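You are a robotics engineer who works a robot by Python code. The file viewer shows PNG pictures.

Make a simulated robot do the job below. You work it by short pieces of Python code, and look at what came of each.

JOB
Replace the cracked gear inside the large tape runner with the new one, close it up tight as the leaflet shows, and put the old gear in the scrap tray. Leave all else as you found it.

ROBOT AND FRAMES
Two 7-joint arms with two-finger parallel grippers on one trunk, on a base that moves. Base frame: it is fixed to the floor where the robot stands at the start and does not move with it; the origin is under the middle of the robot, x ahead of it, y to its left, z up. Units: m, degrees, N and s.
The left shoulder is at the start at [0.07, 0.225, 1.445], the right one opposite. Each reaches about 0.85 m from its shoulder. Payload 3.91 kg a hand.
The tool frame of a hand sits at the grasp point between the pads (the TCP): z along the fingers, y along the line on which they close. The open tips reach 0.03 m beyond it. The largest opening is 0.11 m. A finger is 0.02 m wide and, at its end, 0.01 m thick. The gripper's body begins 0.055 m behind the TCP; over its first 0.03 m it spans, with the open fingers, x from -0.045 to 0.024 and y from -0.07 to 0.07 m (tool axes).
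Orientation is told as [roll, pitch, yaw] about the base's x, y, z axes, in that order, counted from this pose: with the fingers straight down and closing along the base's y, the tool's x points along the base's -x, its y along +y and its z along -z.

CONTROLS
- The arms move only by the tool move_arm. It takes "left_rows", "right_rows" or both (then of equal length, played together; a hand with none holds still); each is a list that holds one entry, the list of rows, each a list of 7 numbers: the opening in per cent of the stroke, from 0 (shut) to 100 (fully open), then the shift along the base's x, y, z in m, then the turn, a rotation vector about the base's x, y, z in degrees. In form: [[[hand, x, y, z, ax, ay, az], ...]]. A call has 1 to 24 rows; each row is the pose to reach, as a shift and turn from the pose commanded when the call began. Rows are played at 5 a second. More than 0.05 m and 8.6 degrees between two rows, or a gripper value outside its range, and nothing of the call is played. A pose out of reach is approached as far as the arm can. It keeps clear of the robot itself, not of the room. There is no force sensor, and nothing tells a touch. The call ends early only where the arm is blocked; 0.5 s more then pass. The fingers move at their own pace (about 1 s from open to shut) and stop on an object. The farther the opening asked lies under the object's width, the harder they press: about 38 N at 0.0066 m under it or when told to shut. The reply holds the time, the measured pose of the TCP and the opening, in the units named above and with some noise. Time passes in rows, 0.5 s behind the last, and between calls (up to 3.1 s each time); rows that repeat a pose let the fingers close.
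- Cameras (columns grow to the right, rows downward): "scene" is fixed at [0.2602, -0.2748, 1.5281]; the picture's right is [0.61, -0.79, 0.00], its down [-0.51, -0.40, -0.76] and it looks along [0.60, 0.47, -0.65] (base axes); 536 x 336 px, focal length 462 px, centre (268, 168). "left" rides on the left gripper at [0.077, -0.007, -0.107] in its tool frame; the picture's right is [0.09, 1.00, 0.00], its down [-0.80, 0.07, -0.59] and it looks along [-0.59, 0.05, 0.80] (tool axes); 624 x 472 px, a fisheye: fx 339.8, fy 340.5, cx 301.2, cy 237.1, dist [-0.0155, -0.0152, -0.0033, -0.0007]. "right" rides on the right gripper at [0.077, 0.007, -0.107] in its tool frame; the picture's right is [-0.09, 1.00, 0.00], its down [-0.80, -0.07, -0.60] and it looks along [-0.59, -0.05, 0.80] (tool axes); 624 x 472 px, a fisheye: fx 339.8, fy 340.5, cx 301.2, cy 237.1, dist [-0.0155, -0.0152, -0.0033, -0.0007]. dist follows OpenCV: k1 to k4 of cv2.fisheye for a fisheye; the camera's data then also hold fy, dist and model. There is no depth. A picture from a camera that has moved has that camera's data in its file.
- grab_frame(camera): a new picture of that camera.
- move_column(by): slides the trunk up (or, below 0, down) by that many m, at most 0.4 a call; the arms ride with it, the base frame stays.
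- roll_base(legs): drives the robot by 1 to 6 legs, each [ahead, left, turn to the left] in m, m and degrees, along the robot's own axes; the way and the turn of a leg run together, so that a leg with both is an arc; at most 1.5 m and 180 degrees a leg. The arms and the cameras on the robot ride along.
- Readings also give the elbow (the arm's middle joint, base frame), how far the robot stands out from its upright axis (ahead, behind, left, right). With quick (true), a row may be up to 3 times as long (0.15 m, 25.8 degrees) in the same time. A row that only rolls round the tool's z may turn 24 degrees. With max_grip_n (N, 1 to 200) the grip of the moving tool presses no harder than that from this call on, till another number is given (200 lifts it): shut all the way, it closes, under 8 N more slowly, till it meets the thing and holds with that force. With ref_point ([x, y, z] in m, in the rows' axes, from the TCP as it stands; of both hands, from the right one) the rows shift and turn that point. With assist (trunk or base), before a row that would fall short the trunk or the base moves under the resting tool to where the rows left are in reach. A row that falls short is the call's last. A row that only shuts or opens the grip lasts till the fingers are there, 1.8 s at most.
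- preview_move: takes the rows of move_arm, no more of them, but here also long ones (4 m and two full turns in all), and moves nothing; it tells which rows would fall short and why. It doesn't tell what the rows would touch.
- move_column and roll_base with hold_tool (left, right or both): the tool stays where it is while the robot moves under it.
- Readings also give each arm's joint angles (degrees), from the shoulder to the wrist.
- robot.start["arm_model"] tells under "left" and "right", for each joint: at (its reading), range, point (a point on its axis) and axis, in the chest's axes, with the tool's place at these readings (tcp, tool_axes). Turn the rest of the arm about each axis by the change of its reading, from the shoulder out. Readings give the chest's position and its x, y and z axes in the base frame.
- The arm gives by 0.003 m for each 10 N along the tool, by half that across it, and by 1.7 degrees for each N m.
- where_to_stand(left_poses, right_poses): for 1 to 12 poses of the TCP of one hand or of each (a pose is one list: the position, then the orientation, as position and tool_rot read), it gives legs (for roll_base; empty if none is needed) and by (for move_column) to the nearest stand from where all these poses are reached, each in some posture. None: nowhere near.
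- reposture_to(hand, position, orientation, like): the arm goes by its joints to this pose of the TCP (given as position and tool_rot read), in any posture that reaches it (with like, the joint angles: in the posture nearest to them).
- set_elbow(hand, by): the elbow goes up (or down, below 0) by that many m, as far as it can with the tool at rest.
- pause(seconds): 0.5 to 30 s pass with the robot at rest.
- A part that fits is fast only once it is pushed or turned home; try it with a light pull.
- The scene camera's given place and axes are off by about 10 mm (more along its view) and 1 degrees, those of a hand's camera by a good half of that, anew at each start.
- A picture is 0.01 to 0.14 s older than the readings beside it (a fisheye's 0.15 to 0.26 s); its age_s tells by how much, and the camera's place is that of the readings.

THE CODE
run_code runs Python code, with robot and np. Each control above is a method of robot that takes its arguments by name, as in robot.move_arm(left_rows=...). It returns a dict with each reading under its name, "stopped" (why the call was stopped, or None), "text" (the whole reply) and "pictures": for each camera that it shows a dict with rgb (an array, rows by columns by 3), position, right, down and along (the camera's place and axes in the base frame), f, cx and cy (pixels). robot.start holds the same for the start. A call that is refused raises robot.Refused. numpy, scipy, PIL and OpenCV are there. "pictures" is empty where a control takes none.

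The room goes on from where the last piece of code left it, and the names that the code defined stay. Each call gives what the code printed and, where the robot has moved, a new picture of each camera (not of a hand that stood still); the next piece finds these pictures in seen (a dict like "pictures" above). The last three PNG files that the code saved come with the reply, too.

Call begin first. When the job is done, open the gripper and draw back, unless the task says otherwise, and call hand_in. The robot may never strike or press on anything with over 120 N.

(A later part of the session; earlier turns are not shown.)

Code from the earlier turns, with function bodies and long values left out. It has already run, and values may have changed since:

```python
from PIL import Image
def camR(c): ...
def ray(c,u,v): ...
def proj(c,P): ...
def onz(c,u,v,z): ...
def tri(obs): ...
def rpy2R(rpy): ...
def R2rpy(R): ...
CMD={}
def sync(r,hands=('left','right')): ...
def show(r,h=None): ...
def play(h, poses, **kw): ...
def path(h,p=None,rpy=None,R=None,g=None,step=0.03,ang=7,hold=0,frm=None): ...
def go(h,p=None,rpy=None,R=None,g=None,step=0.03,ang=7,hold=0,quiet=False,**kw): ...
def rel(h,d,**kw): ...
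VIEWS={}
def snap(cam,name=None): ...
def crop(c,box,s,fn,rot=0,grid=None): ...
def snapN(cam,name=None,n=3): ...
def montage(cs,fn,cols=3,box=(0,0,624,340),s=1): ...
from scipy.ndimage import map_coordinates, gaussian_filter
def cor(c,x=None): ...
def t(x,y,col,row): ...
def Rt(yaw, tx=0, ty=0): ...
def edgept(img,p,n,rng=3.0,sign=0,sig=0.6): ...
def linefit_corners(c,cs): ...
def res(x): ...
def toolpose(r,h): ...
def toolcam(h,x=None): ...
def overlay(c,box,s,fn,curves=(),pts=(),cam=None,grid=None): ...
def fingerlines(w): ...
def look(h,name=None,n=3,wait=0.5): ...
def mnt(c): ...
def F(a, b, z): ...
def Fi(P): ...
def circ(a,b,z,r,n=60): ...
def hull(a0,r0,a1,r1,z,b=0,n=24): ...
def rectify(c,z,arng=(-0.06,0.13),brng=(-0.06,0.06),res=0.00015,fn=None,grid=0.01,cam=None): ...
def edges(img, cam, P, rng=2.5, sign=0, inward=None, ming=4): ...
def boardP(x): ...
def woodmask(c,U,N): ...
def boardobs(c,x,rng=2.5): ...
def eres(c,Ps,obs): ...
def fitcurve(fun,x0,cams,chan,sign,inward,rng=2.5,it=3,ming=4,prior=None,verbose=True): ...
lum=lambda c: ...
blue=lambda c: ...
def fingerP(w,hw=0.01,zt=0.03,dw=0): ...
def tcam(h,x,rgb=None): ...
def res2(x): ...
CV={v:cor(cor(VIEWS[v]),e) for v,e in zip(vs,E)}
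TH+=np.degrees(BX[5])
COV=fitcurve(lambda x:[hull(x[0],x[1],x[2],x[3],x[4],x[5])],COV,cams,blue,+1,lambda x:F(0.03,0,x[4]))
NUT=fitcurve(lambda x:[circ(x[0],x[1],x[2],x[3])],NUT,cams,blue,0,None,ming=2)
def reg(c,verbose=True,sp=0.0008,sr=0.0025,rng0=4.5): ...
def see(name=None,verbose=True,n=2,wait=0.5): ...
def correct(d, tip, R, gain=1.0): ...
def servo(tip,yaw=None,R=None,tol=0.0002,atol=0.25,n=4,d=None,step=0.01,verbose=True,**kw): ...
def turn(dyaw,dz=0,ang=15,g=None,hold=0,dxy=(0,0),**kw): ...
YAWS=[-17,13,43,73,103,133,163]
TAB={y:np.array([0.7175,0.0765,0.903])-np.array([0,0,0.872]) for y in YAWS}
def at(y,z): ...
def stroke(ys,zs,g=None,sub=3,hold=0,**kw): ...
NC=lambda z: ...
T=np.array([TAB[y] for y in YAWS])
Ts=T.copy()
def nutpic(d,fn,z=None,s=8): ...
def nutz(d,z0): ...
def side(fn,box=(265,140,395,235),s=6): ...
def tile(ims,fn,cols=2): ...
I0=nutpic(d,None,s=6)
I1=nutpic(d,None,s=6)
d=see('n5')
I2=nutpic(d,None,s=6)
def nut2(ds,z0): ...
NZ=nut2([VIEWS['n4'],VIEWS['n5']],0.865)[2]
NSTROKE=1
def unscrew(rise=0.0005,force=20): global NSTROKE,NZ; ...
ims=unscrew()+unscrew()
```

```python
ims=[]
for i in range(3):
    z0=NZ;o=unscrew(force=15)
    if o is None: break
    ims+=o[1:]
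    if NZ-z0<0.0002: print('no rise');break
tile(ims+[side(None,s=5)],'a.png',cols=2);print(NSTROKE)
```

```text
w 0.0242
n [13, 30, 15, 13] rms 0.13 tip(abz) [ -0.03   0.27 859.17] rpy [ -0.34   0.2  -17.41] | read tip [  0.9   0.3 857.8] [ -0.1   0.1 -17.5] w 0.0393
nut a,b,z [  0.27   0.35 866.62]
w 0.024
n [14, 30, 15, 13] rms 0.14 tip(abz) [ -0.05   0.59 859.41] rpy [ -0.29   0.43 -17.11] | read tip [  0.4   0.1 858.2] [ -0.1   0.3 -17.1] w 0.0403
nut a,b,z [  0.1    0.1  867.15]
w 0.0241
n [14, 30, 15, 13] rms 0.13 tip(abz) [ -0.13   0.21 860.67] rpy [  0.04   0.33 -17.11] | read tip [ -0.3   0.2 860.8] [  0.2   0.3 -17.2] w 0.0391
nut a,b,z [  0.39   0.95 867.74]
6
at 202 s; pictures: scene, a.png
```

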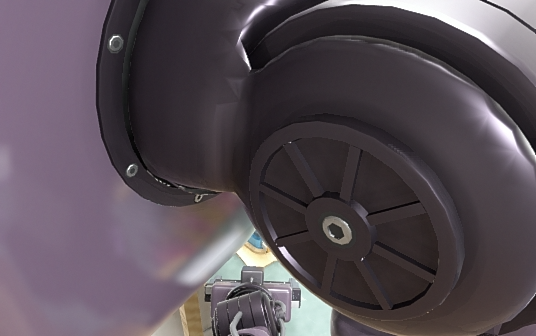

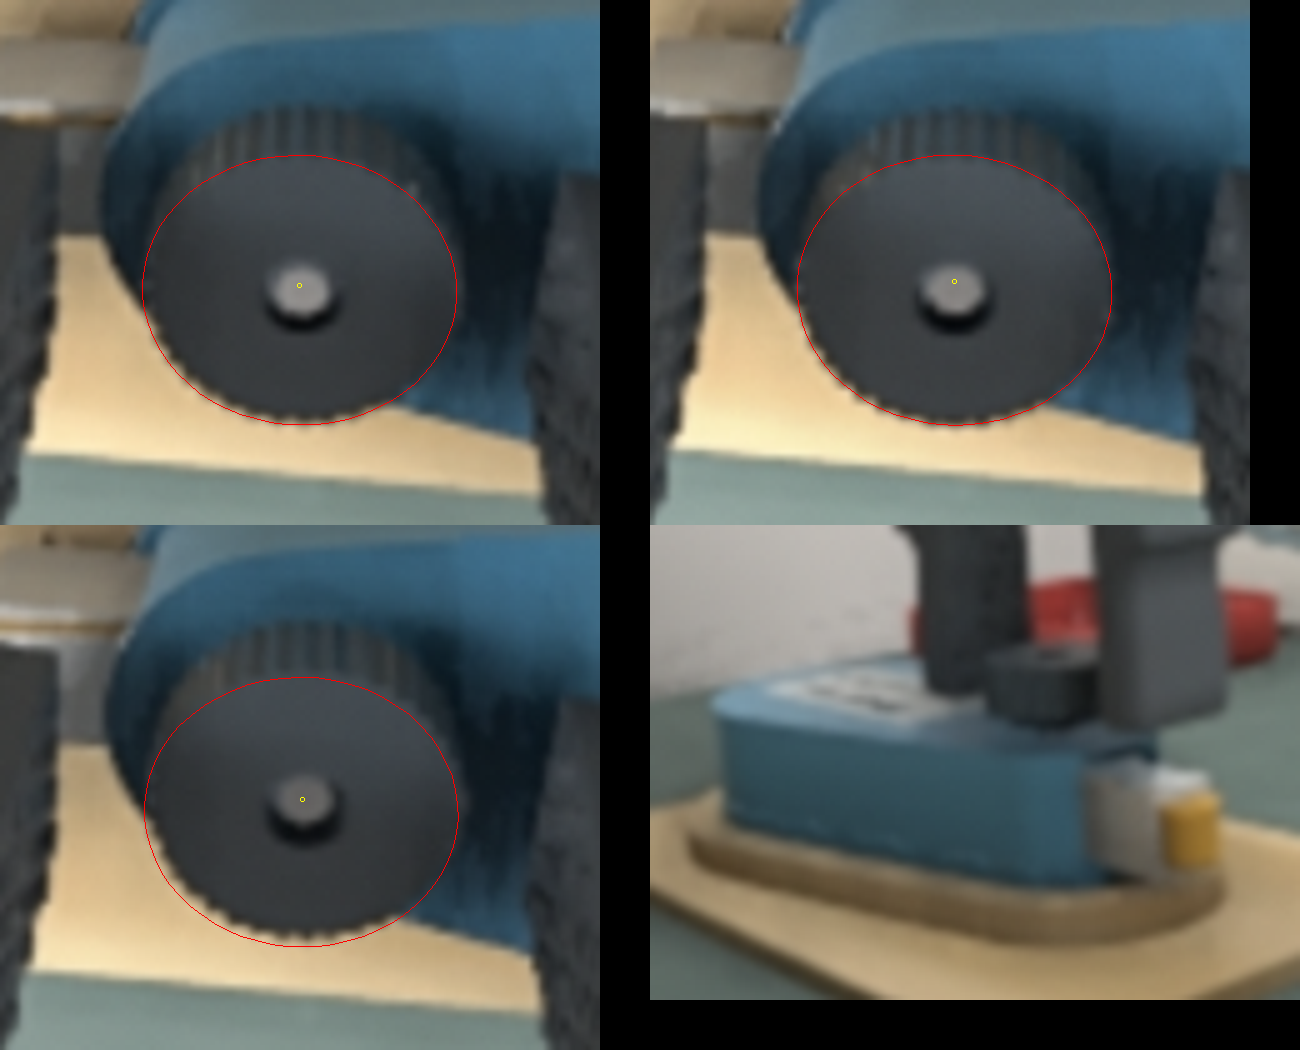

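```python
ims=[]
for i in range(4):
    z0=NZ;o=unscrew(force=15)
    if o is None: break
    ims+=o[1:]
    if NZ-z0<0.0002: print('no rise');break
tile(ims+[side(None,s=4.5)],'a.png',cols=3);print(NSTROKE)
```

```text
w 0.0239
n [15, 30, 15, 15] rms 0.15 tip(abz) [  0.05   1.93 862.  ] rpy [ -0.3    0.43 -17.29] | read tip [ -0.8   2.1 860.9] [ -0.2   0.3 -17.3] w 0.0392
nut a,b,z [  0.29   0.66 868.17]
w 0.0244
n [14, 30, 15, 15] rms 0.14 tip(abz) [ -0.7    0.55 861.91] rpy [ -0.2    0.48 -17.39] | read tip [ -0.4   1.6 862.2] [ -0.1   0.4 -17.5] w 0.0399
nut a,b,z [  0.12   1.25 868.66]
w 0.0241
n [14, 30, 15, 15] rms 0.14 tip(abz) [ -0.61   0.04 862.23] rpy [ -0.02   0.21 -17.24] | read tip [  0.1   0.3 862.4] [ -0.    0.1 -17.3] w 0.0399
nut a,b,z [  0.33   1.37 868.65]
no rise
9
at 241 s; pictures: scene, a.png
```

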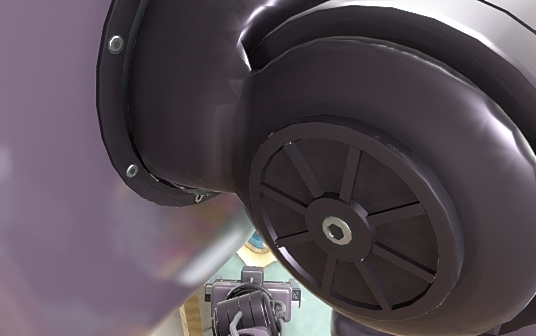

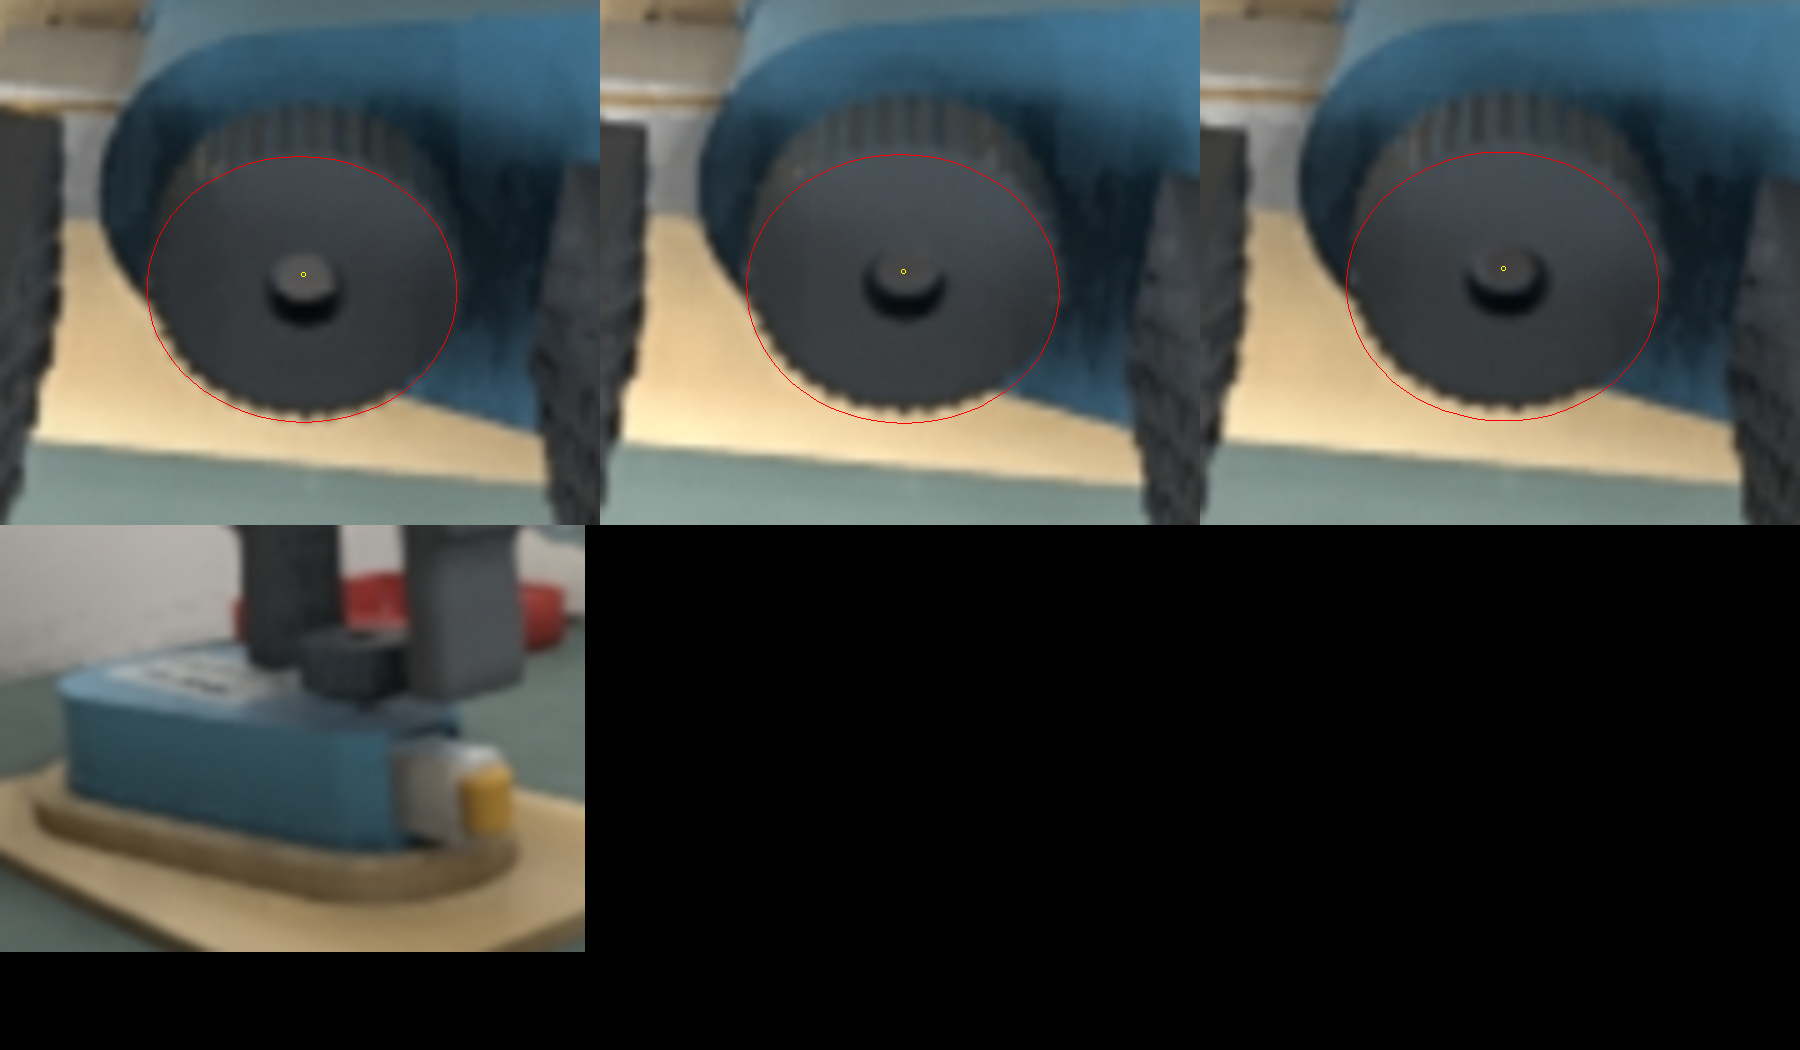

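```python
z=0.8603
stroke([-17],[z]);d=see()
r=go('left',g=0,hold=5,max_grip_n=15,quiet=True);d=see()
stroke([13,43,73],[z+0.0002,z+0.0004,z+0.0006],sub=3);d=see('nut_low');S1=side(None,s=5);I1=nutpic(d,None,0.869,s=5)
r=rel('left',[0,0,0.004],step=0.001);d=see('nut_up4');S2=side(None,s=5);I2=nutpic(d,None,0.873,s=5)
tile([I1,I2,S1,S2],'a.png')
```

```text
n [14, 30, 15, 14] rms 0.14 tip(abz) [ -0.8    0.49 860.74] rpy [  0.01   0.23 -17.2 ] | read tip [ -0.8   1.6 860.4] [ -0.    0.1 -17.3] w 0.0399
n [10, 30, 18, 15] rms 0.14 tip(abz) [ -0.19   0.72 861.02] rpy [ -0.33   0.14 -17.19] | read tip [ -1.5   0.7 861.1] [ -0.1   0.  -17.2] w 0.0238
n [18, 15, 18, 1] rms 0.14 tip(abz) [  0.18   0.04 861.91] rpy [-0.09  0.34 72.93] | read tip [  1.7   1.  861.2] [ 0.1  0.1 72.8] w 0.0238
left [0.7163 0.078  0.8951] [0.1, 0.1, 72.8] w 0.0238 q [-2.1, 0.0, -19.4, 85.9, 5.6, -83.9, 86.5]
n [18, 15, 18, 1] rms 0.12 tip(abz) [  0.11   0.99 865.82] rpy [-0.09  0.25 72.86] | read tip [  2.6   1.7 865. ] [ 0.1  0.1 72.8] w 0.0238
at 250 s; pictures: scene, left, a.png
```

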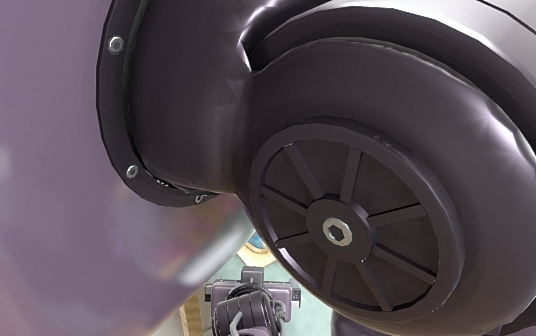

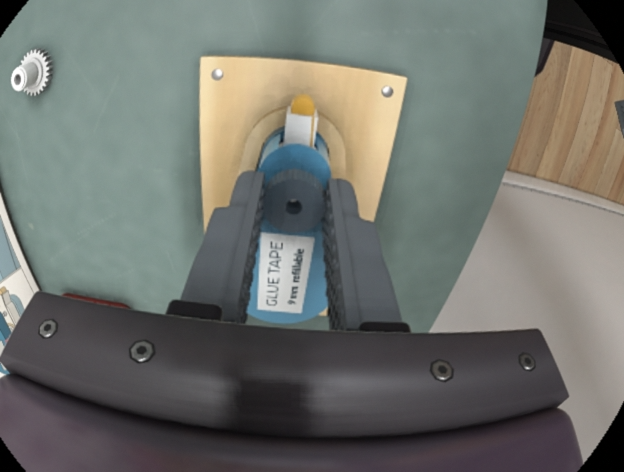

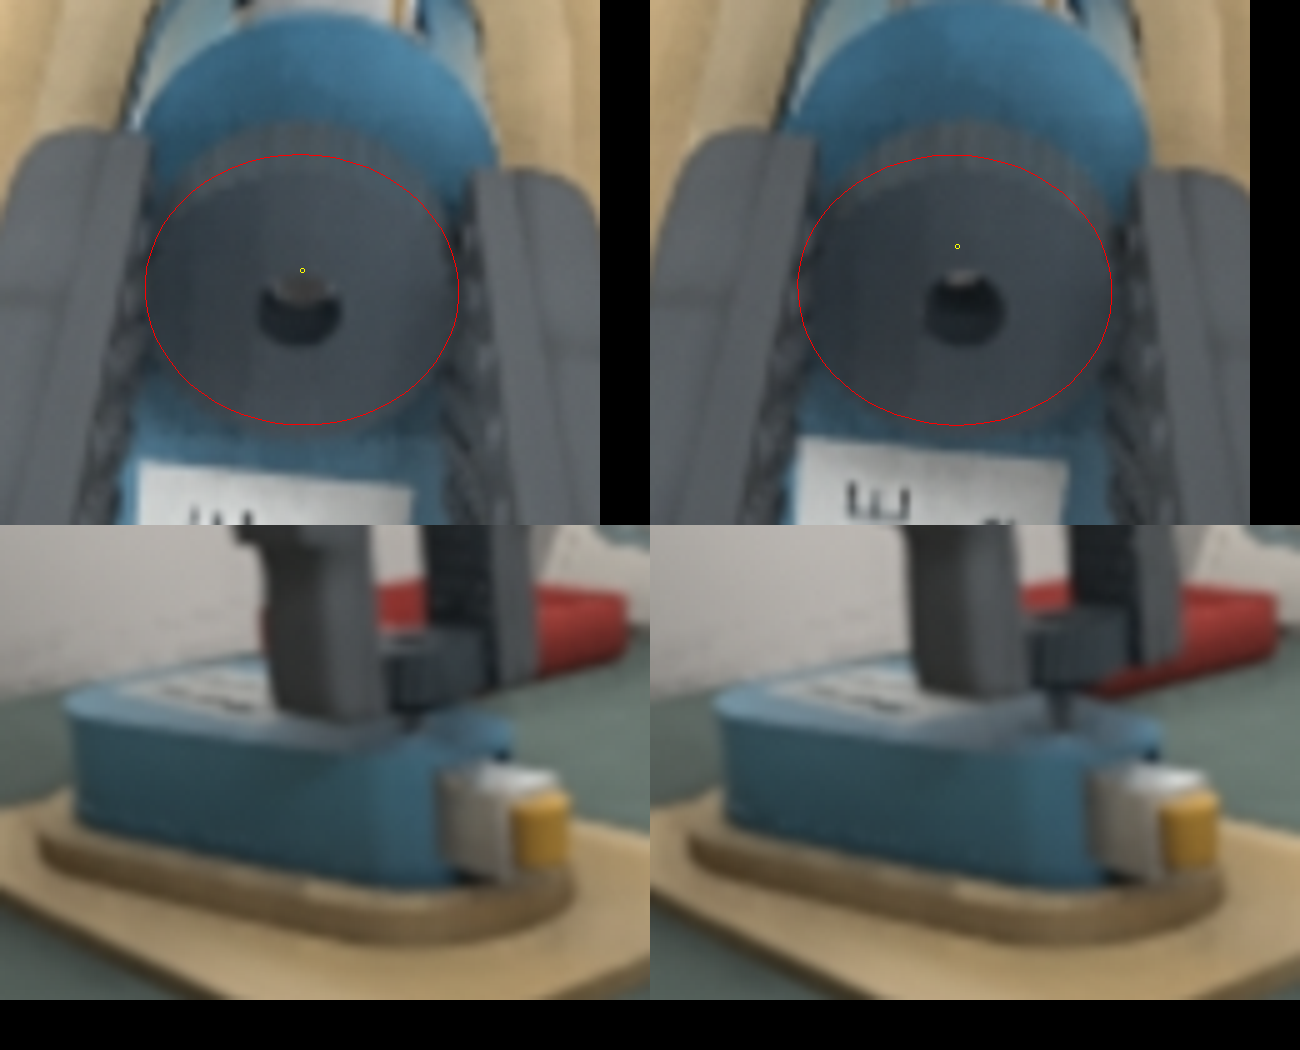

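```python
r=rel('left',[0,0,0.008],step=0.002,quiet=True)
r=rel('left',[0,0,0.014],step=0.005,quiet=True);d=see('nut_up')
def tex(c,z,ar,br):
    I=np.array(rectify(c,z,ar,br,res=0.0005,grid=None)).astype(float).mean(2)
    return gaussian_filter(I,1.2)-gaussian_filter(I,8)
for pair,ar,br in [(('A0','B0'),(0.15,0.24),(-0.04,0.07)),(('A0','A4'),(-0.17,-0.07),(-0.03,0.05)),(('A0','B3'),(0.0,0.11),(-0.16,-0.07)),(('A1','A4'),(0.15,0.24),(-0.04,0.07))]:
    zs=np.arange(0.812,0.828,0.0005)
    cc=[np.corrcoef(tex(CV[pair[0]],z,ar,br).ravel(),tex(CV[pair[1]],z,ar,br).ravel())[0,1] for z in zs]
    print(pair,zs[np.argmax(cc)],max(cc))
crop(d,(200,40,400,320),4,'a.png')
```

```text
n [19, 17, 18, 2] rms 0.13 tip(abz) [  0.5    2.09 887.83] rpy [-0.04  0.22 72.89] | read tip [  1.4   2.1 888.8] [ 0.1  0.1 72.8] w 0.0238
('A0', 'B0') 0.8169999999999995 0.8603430084104348
('A0', 'A4') 0.8174999999999994 0.9350208070579717
('A0', 'B3') 0.8174999999999994 0.0840904124007472
('A1', 'A4') 0.8174999999999994 0.3245548056887533
at 252 s; pictures: scene, left, a.png
```

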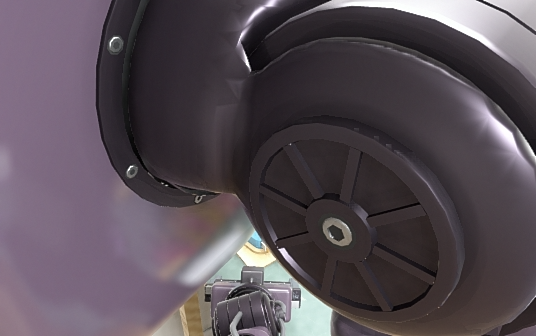

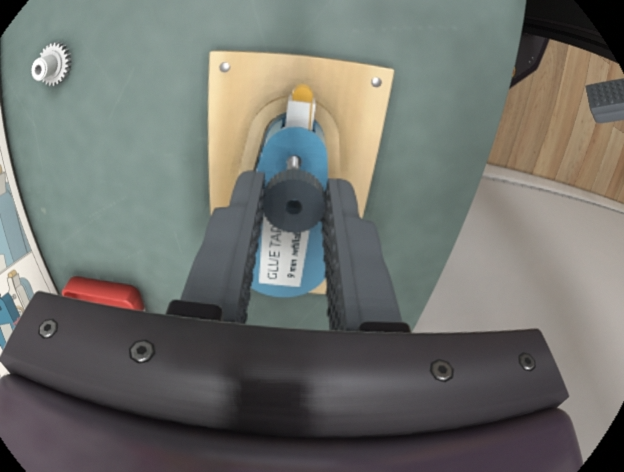

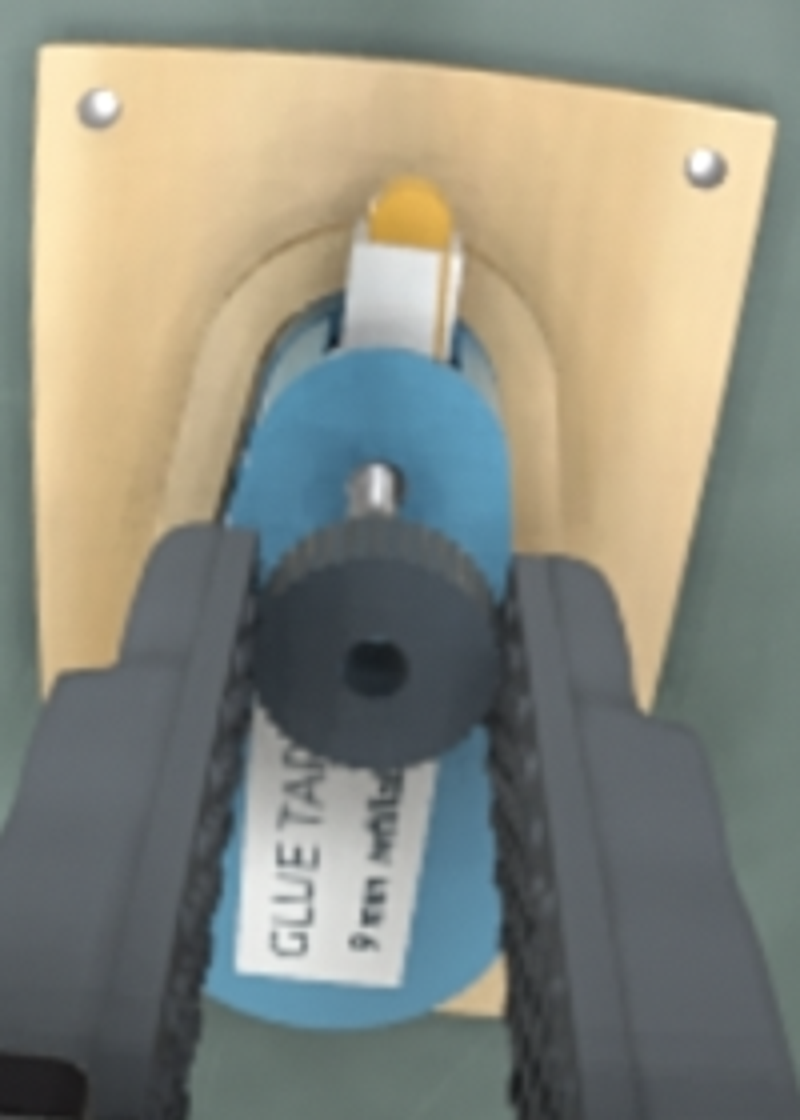

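```python
ZT=0.8172
def tipgo(tip,yaw=72.8,d=None,step=0.015,R=None,**kw):
    # move so that the seen tip goes to tip (uses the last seen offset)
    if R is None: R=rpy2R([0,0,yaw])
    off=OFF[0]
    return go('left',np.array(tip)-0.03*R[:,2]+off,R=R,step=step,quiet=True,**kw)
def setoff(d):
    p0,R0_=CMD['left'];OFF[0]=p0+0.03*R0_[:,2]-d['tip'];return OFF[0]
OFF=[np.zeros(3)]
print(setoff(d))
tipgo(F(0.17,0.01,0.885));tipgo(F(0.17,0.01,0.828),step=0.01,hold=1)
d=see();print(setoff(d))
```

```text
[0.0017 0.0013 0.0004]
n [4, 6, 0, 18] rms 0.12 tip(abz) [170.95   9.84 826.81] rpy [-0.06  0.33 72.75] | read tip [171.2  11.  827. ] [ 0.1  0.1 72.8] w 0.0238
[0.0013 0.0004 0.0016]
at 258 s; pictures: scene, left
```

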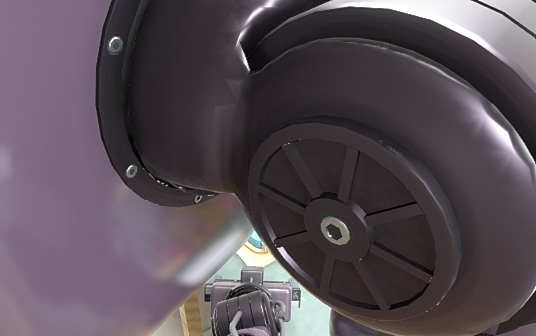

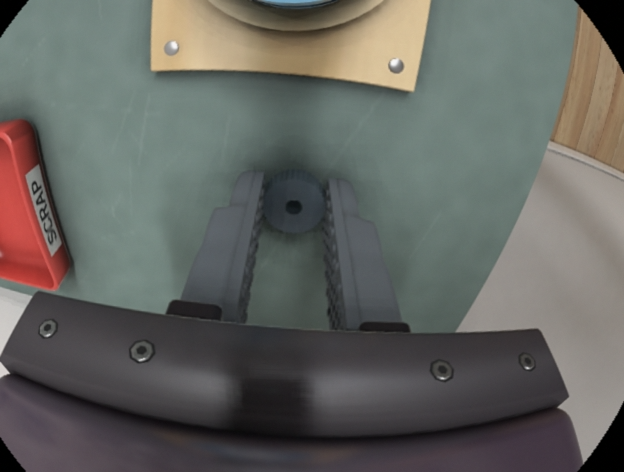

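```python
tipgo(F(0.171,0.01,0.8198),step=0.002,hold=1);d=see('nut_set')
go('left',g=36,hold=4,quiet=True);d=see('nut_rel');NUTSET=dict(cmd=[CMD['left'][0].copy(),CMD['left'][1].copy()],tip=d['tip'])
I1=crop(d,(230,140,360,260),5,None)
tipgo(F(0.171,0.01,0.885));d=see('nut_table')
go('left',g=72,hold=2,quiet=True)
tipgo(F(0.0666,0.0,0.875),hold=1);d=see('cov0');setoff(d)
def hullp(x,dims):  # x: da,db,dth(deg/1000),z
    P=Fi(hull(*dims,0.0));th=x[2]*10
    return F(x[0]+P[:,0]*np.cos(th)-P[:,1]*np.sin(th),x[1]+P[:,0]*np.sin(th)+P[:,1]*np.cos(th),x[3])
def covfit(ds,x0,prior=[0.003,0.003,0.003,0.0002],rng=4):
    x=fitcurve(lambda x:[hullp(x,COV[:4])],x0,ds,blue,+1,lambda x:F(x[0]+0.03,x[1],x[3]),rng=rng,prior=prior,verbose=False)
    print('cover a,b,z',np.round(x[[0,1,3]]*1000,2),'turn',round(np.degrees(x[2]*10),2));return x
x=covfit([d],[0,0,0,COV[4]])
tile([I1,overlay(d,(200,20,400,300),3,None,curves=[(hullp(x,COV[:4]),'red')])],'a.png')
```

```text
n [4, 6, 0, 18] rms 0.12 tip(abz) [171.33   9.59 820.68] rpy [-0.19  0.16 72.78] | read tip [170.8  11.  821.7] [ 0.   0.1 72.8] w 0.0238
n [4, 6, 0, 18] rms 0.14 tip(abz) [171.1   10.08 820.23] rpy [-0.14  0.19 72.77] | read tip [171.5  12.  820.9] [ 0.1  0.1 72.8] w 0.0396
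n [4, 6, 0, 18] rms 0.11 tip(abz) [171.09   9.5  885.5 ] rpy [-0.02  0.18 72.83] | read tip [170.3  10.  884.6] [ 0.1  0.1 72.8] w 0.0396
n [24, 26, 0, 18] rms 0.13 tip(abz) [ 65.86  -0.65 875.75] rpy [-0.01  0.3  72.89] | read tip [ 66.8   1.6 875.1] [ 0.1  0.1 72.8] w 0.0795
cover a,b,z [  0.91   1.49 853.46] turn -1.26
at 267 s; pictures: scene, left, a.png
```

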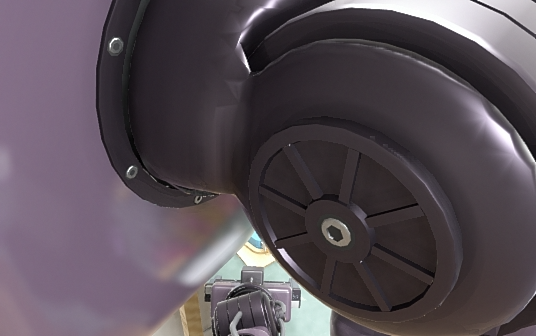

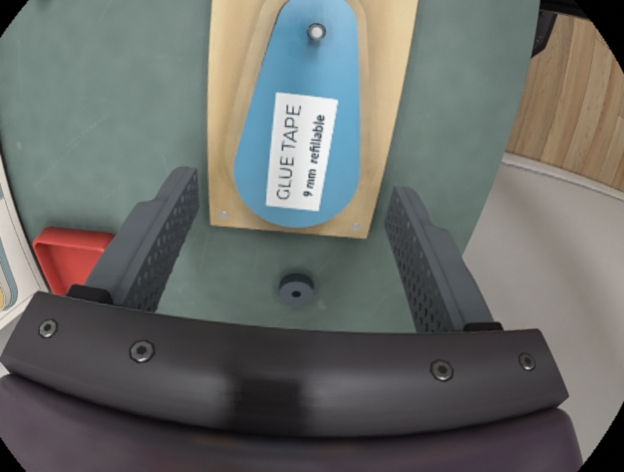

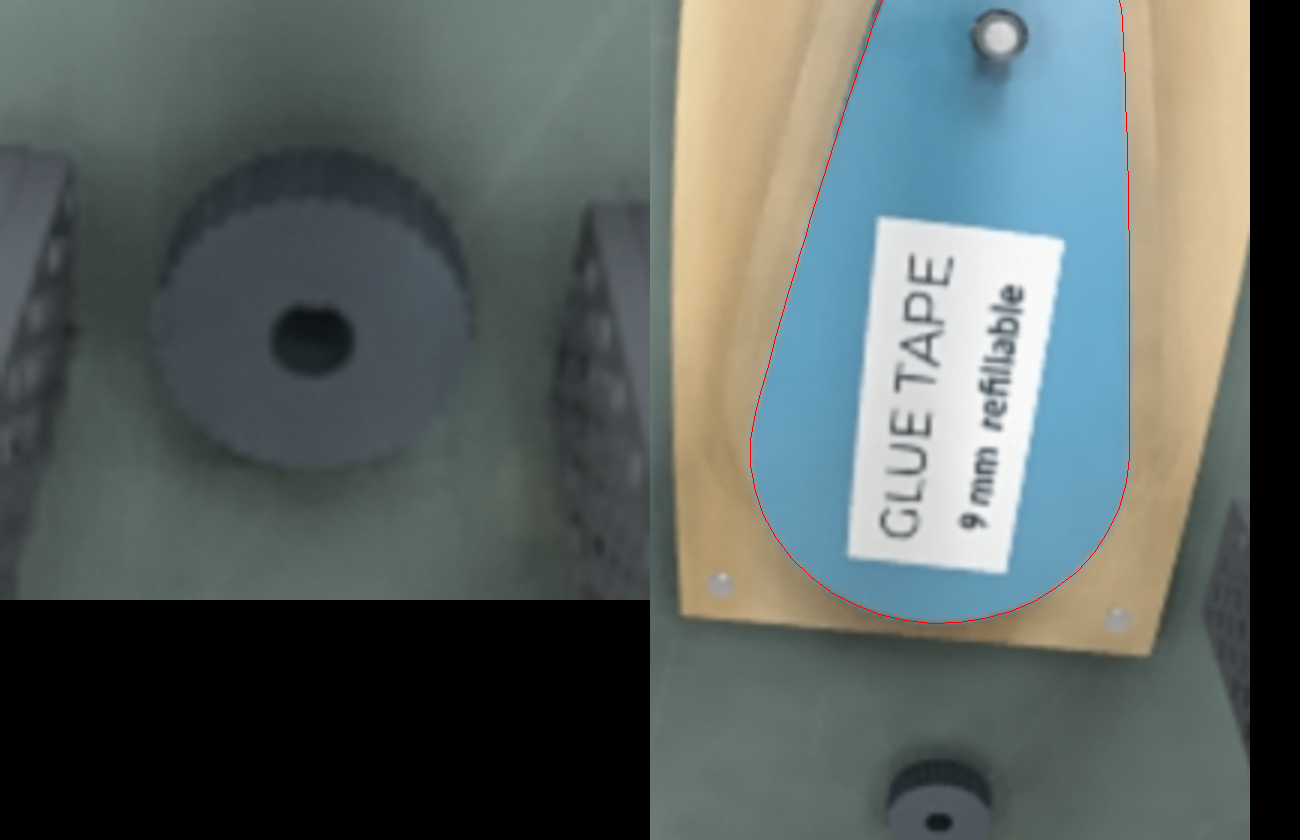

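```python
xc=x.copy();thc=x[2]*10
def RF(x,a,b,z):
    th=x[2]*10;return F(x[0]+a*np.cos(th)-b*np.sin(th),x[1]+a*np.sin(th)+b*np.cos(th),z)
yawc=TH+np.degrees(thc)
tgt=RF(xc,0.0615,0,0.8415)
tipgo(RF(xc,0.0615,0,0.86),yawc,step=0.005);d=see();setoff(d)
tipgo(tgt,yawc,step=0.004,hold=1);d=see('cov1');setoff(d)
x=covfit([d],xc);print('target',Fi(tgt)*1000,yawc)
tile([overlay(d,(180,0,420,330),3,None,curves=[(hullp(x,COV[:4]),'red')]),side(None,box=(265,140,415,235),s=6)],'a.png')
```

```text
n [18, 26, 0, 12] rms 0.15 tip(abz) [ 62.43   1.01 860.2 ] rpy [-0.03  0.09 71.51] | read tip [ 62.8   2.  859.9] [ 0.1  0.  71.4] w 0.0795
n [17, 20, 0, 10] rms 0.13 tip(abz) [ 61.97   0.07 841.43] rpy [-0.02  0.15 71.53] | read tip [ 61.6   2.  841.5] [ 0.1  0.  71.4] w 0.0795
cover a,b,z [  0.82   1.27 853.76] turn -1.04
target [ 62.3986   0.1327 841.5   ] 71.54558223765004
at 271 s; pictures: scene, left, a.png
```

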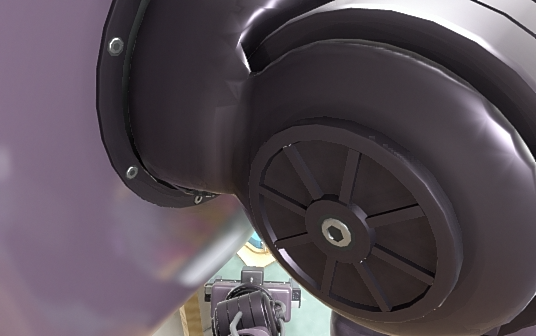

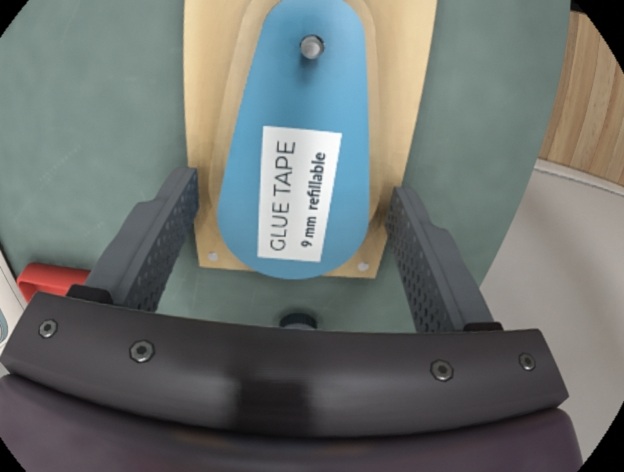

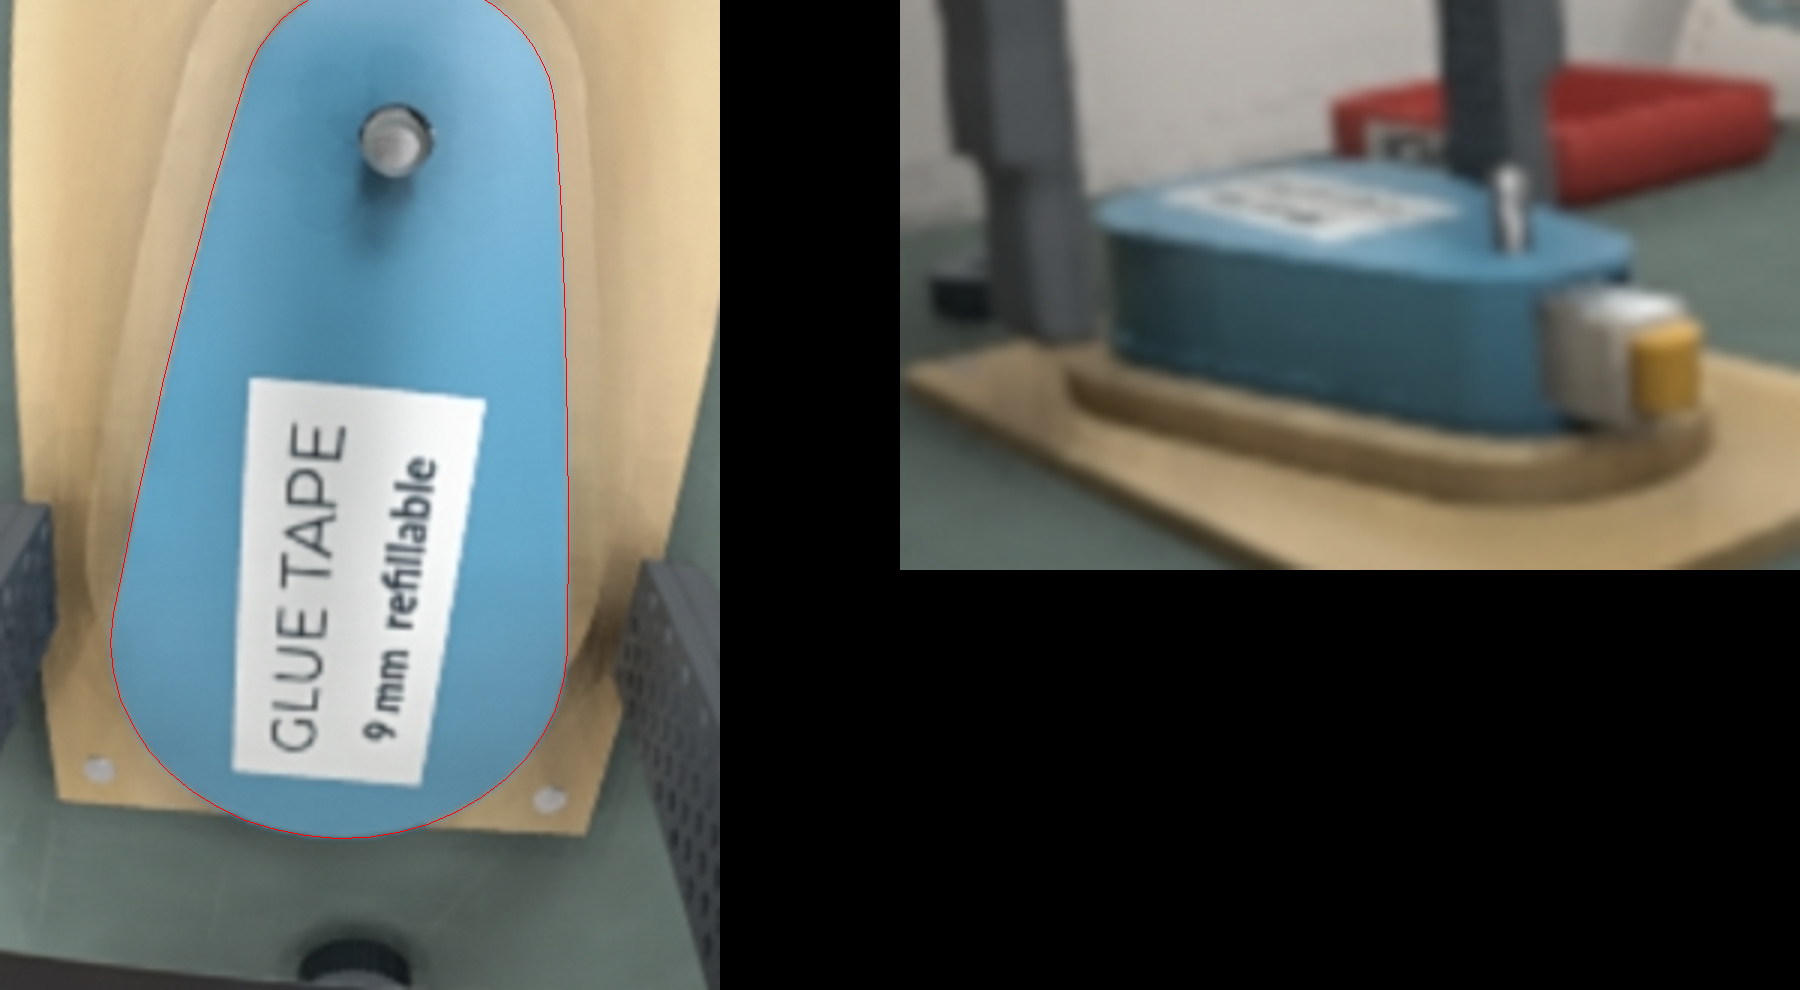

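```python
SB=(265,140,415,255)
r=go('left',g=0,hold=5,max_grip_n=15,quiet=True);d=see('cov_grip');x=covfit([d],x);S1=side(None,SB,5)
COVGRIP=dict(cmd=[CMD['left'][0].copy(),CMD['left'][1].copy()],d=d,x=x)
r=rel('left',[0,0,0.004],step=0.001,quiet=True);d=see('cov_up4');x2=covfit([d],x+[0,0,0,0.004],prior=[0.003,0.003,0.003,0.002]);S2=side(None,SB,5)
tile([S1,S2,crop(VIEWS['cov_grip'],(180,0,420,200),3,None),crop(d,(180,0,420,200),3,None)],'a.png')
```

```text
n [15, 17, 0, 10] rms 0.14 tip(abz) [ 61.54  -0.52 841.15] rpy [-0.12  0.42 71.53] | read tip [ 61.3   1.5 841.2] [ 0.   0.2 71.4] w 0.0585
cover a,b,z [  0.65   0.62 853.75] turn -1.05
n [14, 17, 0, 8] rms 0.11 tip(abz) [ 61.77  -1.11 845.04] rpy [-0.04  0.38 71.51] | read tip [ 62.7   0.  844.6] [ 0.   0.2 71.4] w 0.0585
cover a,b,z [  0.86   0.02 857.71] turn -1.04
at 276 s; pictures: scene, left, a.png
```

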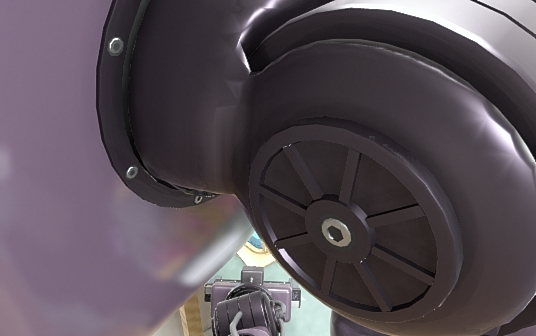

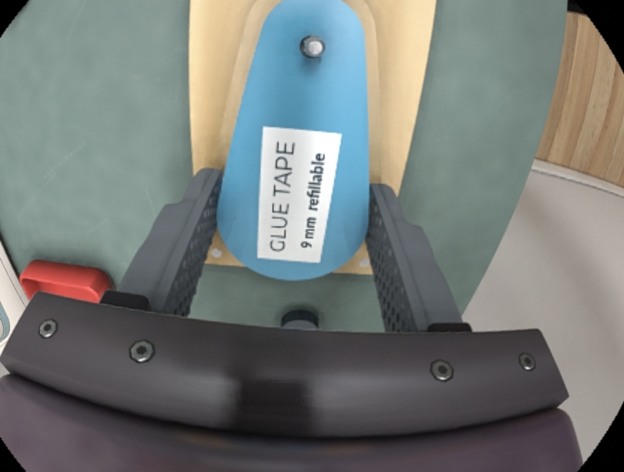

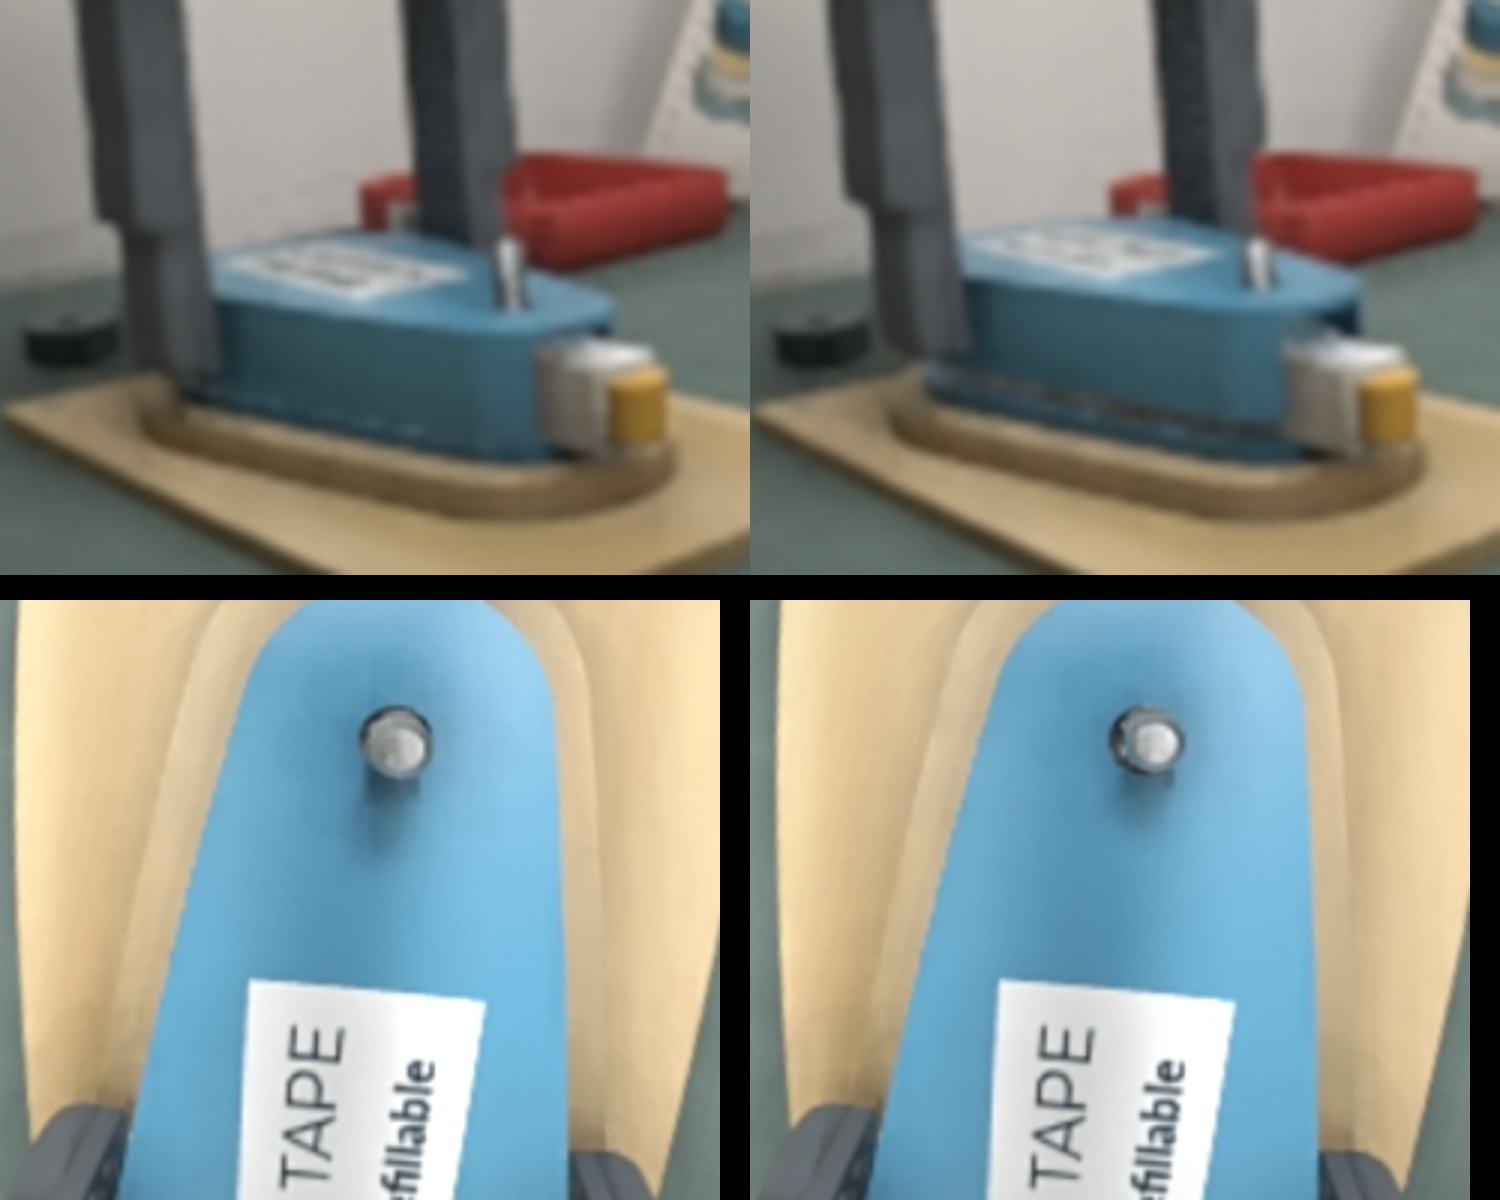

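```python
ims=[]
for z in (0.851,0.858,0.868,0.888):
    setoff(d);tipgo(F(0.0616,-0.0005,z),71.53,step=0.002 if z<0.87 else 0.005);d=see('cov_z%d'%round(z*1000))
    ims.append(side(None,SB,4.5))
tile(ims,'a.png')
```

```text
n [16, 17, 0, 5] rms 0.10 tip(abz) [ 61.42  -0.66 851.72] rpy [-0.09  0.36 71.52] | read tip [ 62.3   1.7 851.3] [ 0.   0.2 71.4] w 0.0585
n [16, 17, 0, 3] rms 0.09 tip(abz) [ 61.72   0.73 858.04] rpy [-0.13  0.37 71.53] | read tip [ 61.8   0.9 857.8] [ 0.   0.2 71.4] w 0.0585
n [16, 18, 0, 1] rms 0.07 tip(abz) [ 62.58  -1.32 868.13] rpy [-0.1   0.45 71.53] | read tip [ 64.   -0.4 866.8] [ 0.   0.2 71.4] w 0.0585
n [18, 20, 0, 0] rms 0.10 tip(abz) [ 63.05  -0.98 888.54] rpy [-0.12  0.26 71.51] | read tip [ 62.6   0.5 887.9] [ 0.   0.2 71.4] w 0.0585
at 283 s; pictures: scene, left, a.png
```

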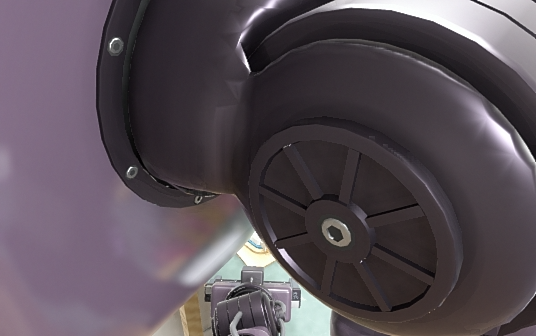

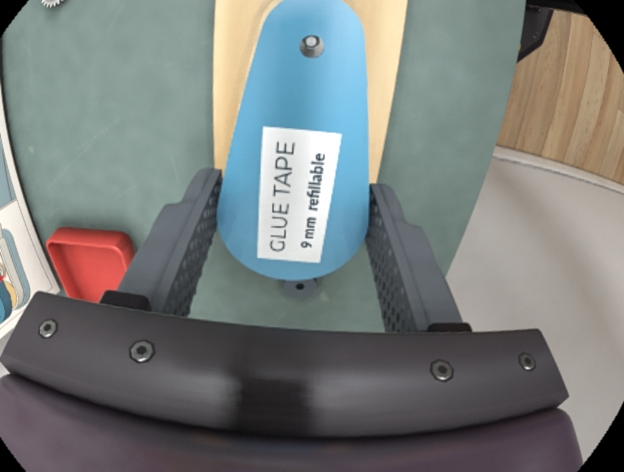

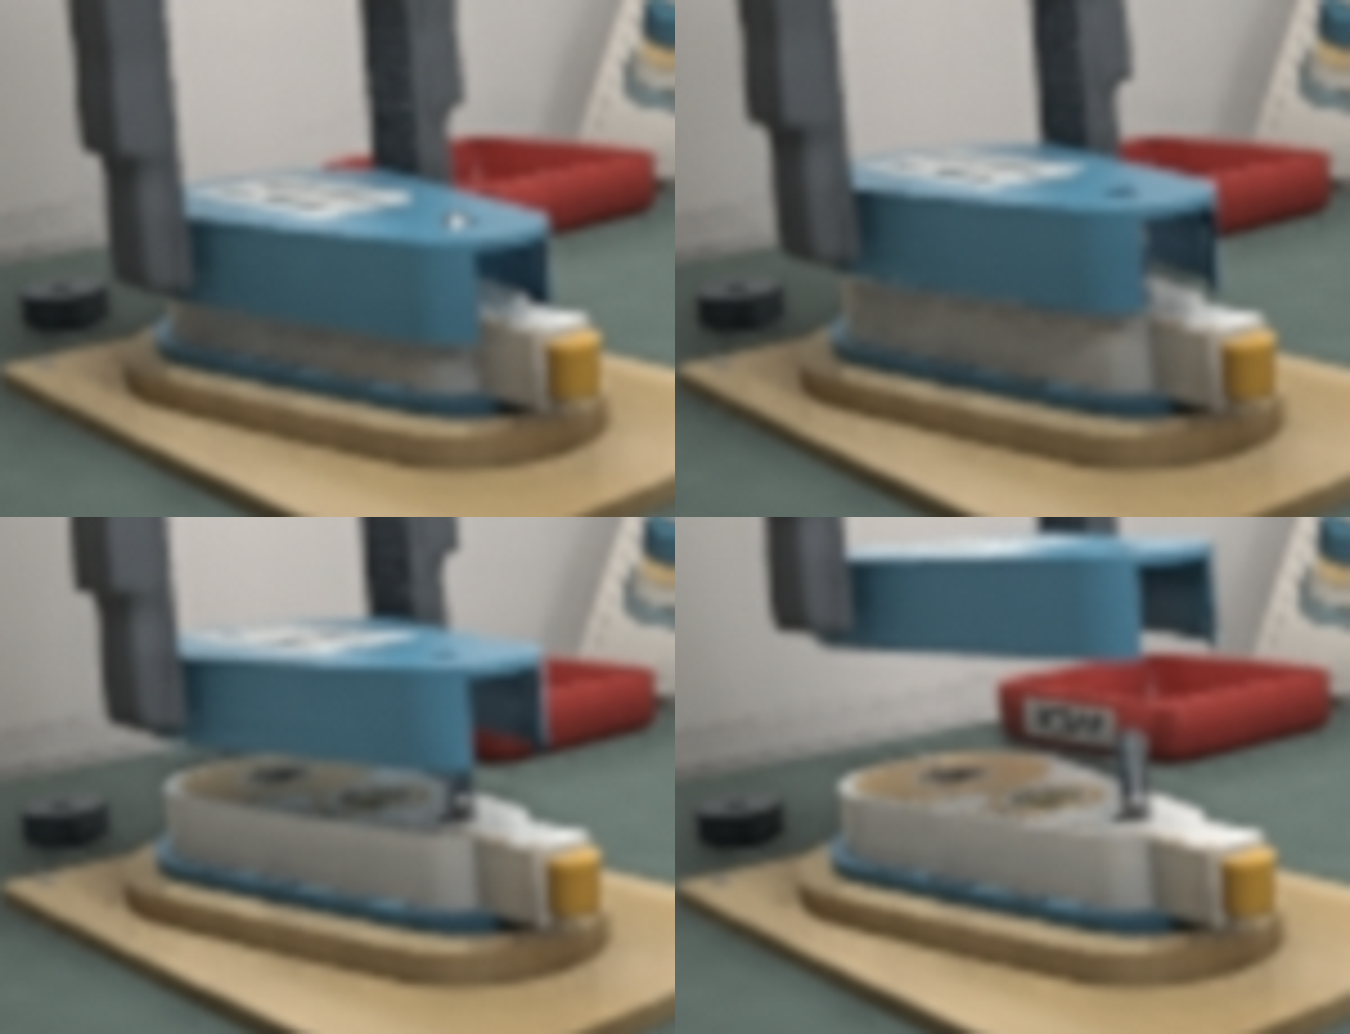

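```python
FVr=[(VIEWS[k]['rgb'],0.1099) for k in ('R1','R2','R3')]
# rough start from tip corners
def tipcorners(c): return proj(c,np.array([[0.0097,-0.0555,0.03],[-0.0097,-0.0555,0.03],[0.0097,0.0555,0.03],[-0.0097,0.0555,0.03]]))
print(tipcorners(toolcam('right',np.zeros(6))))
crop(VIEWS['R3'],(120,150,520,330),4,'a.png',grid=10)
c=look('right','R4')
crop(c,(220,110,430,260),7,'b.png',grid=10)
```

```text
[[180.0622 182.6157]
 [190.225  216.7114]
 [418.1044 163.4117]
 [414.8224 199.7981]]
at 283 s; pictures: scene, a.png, b.png
```

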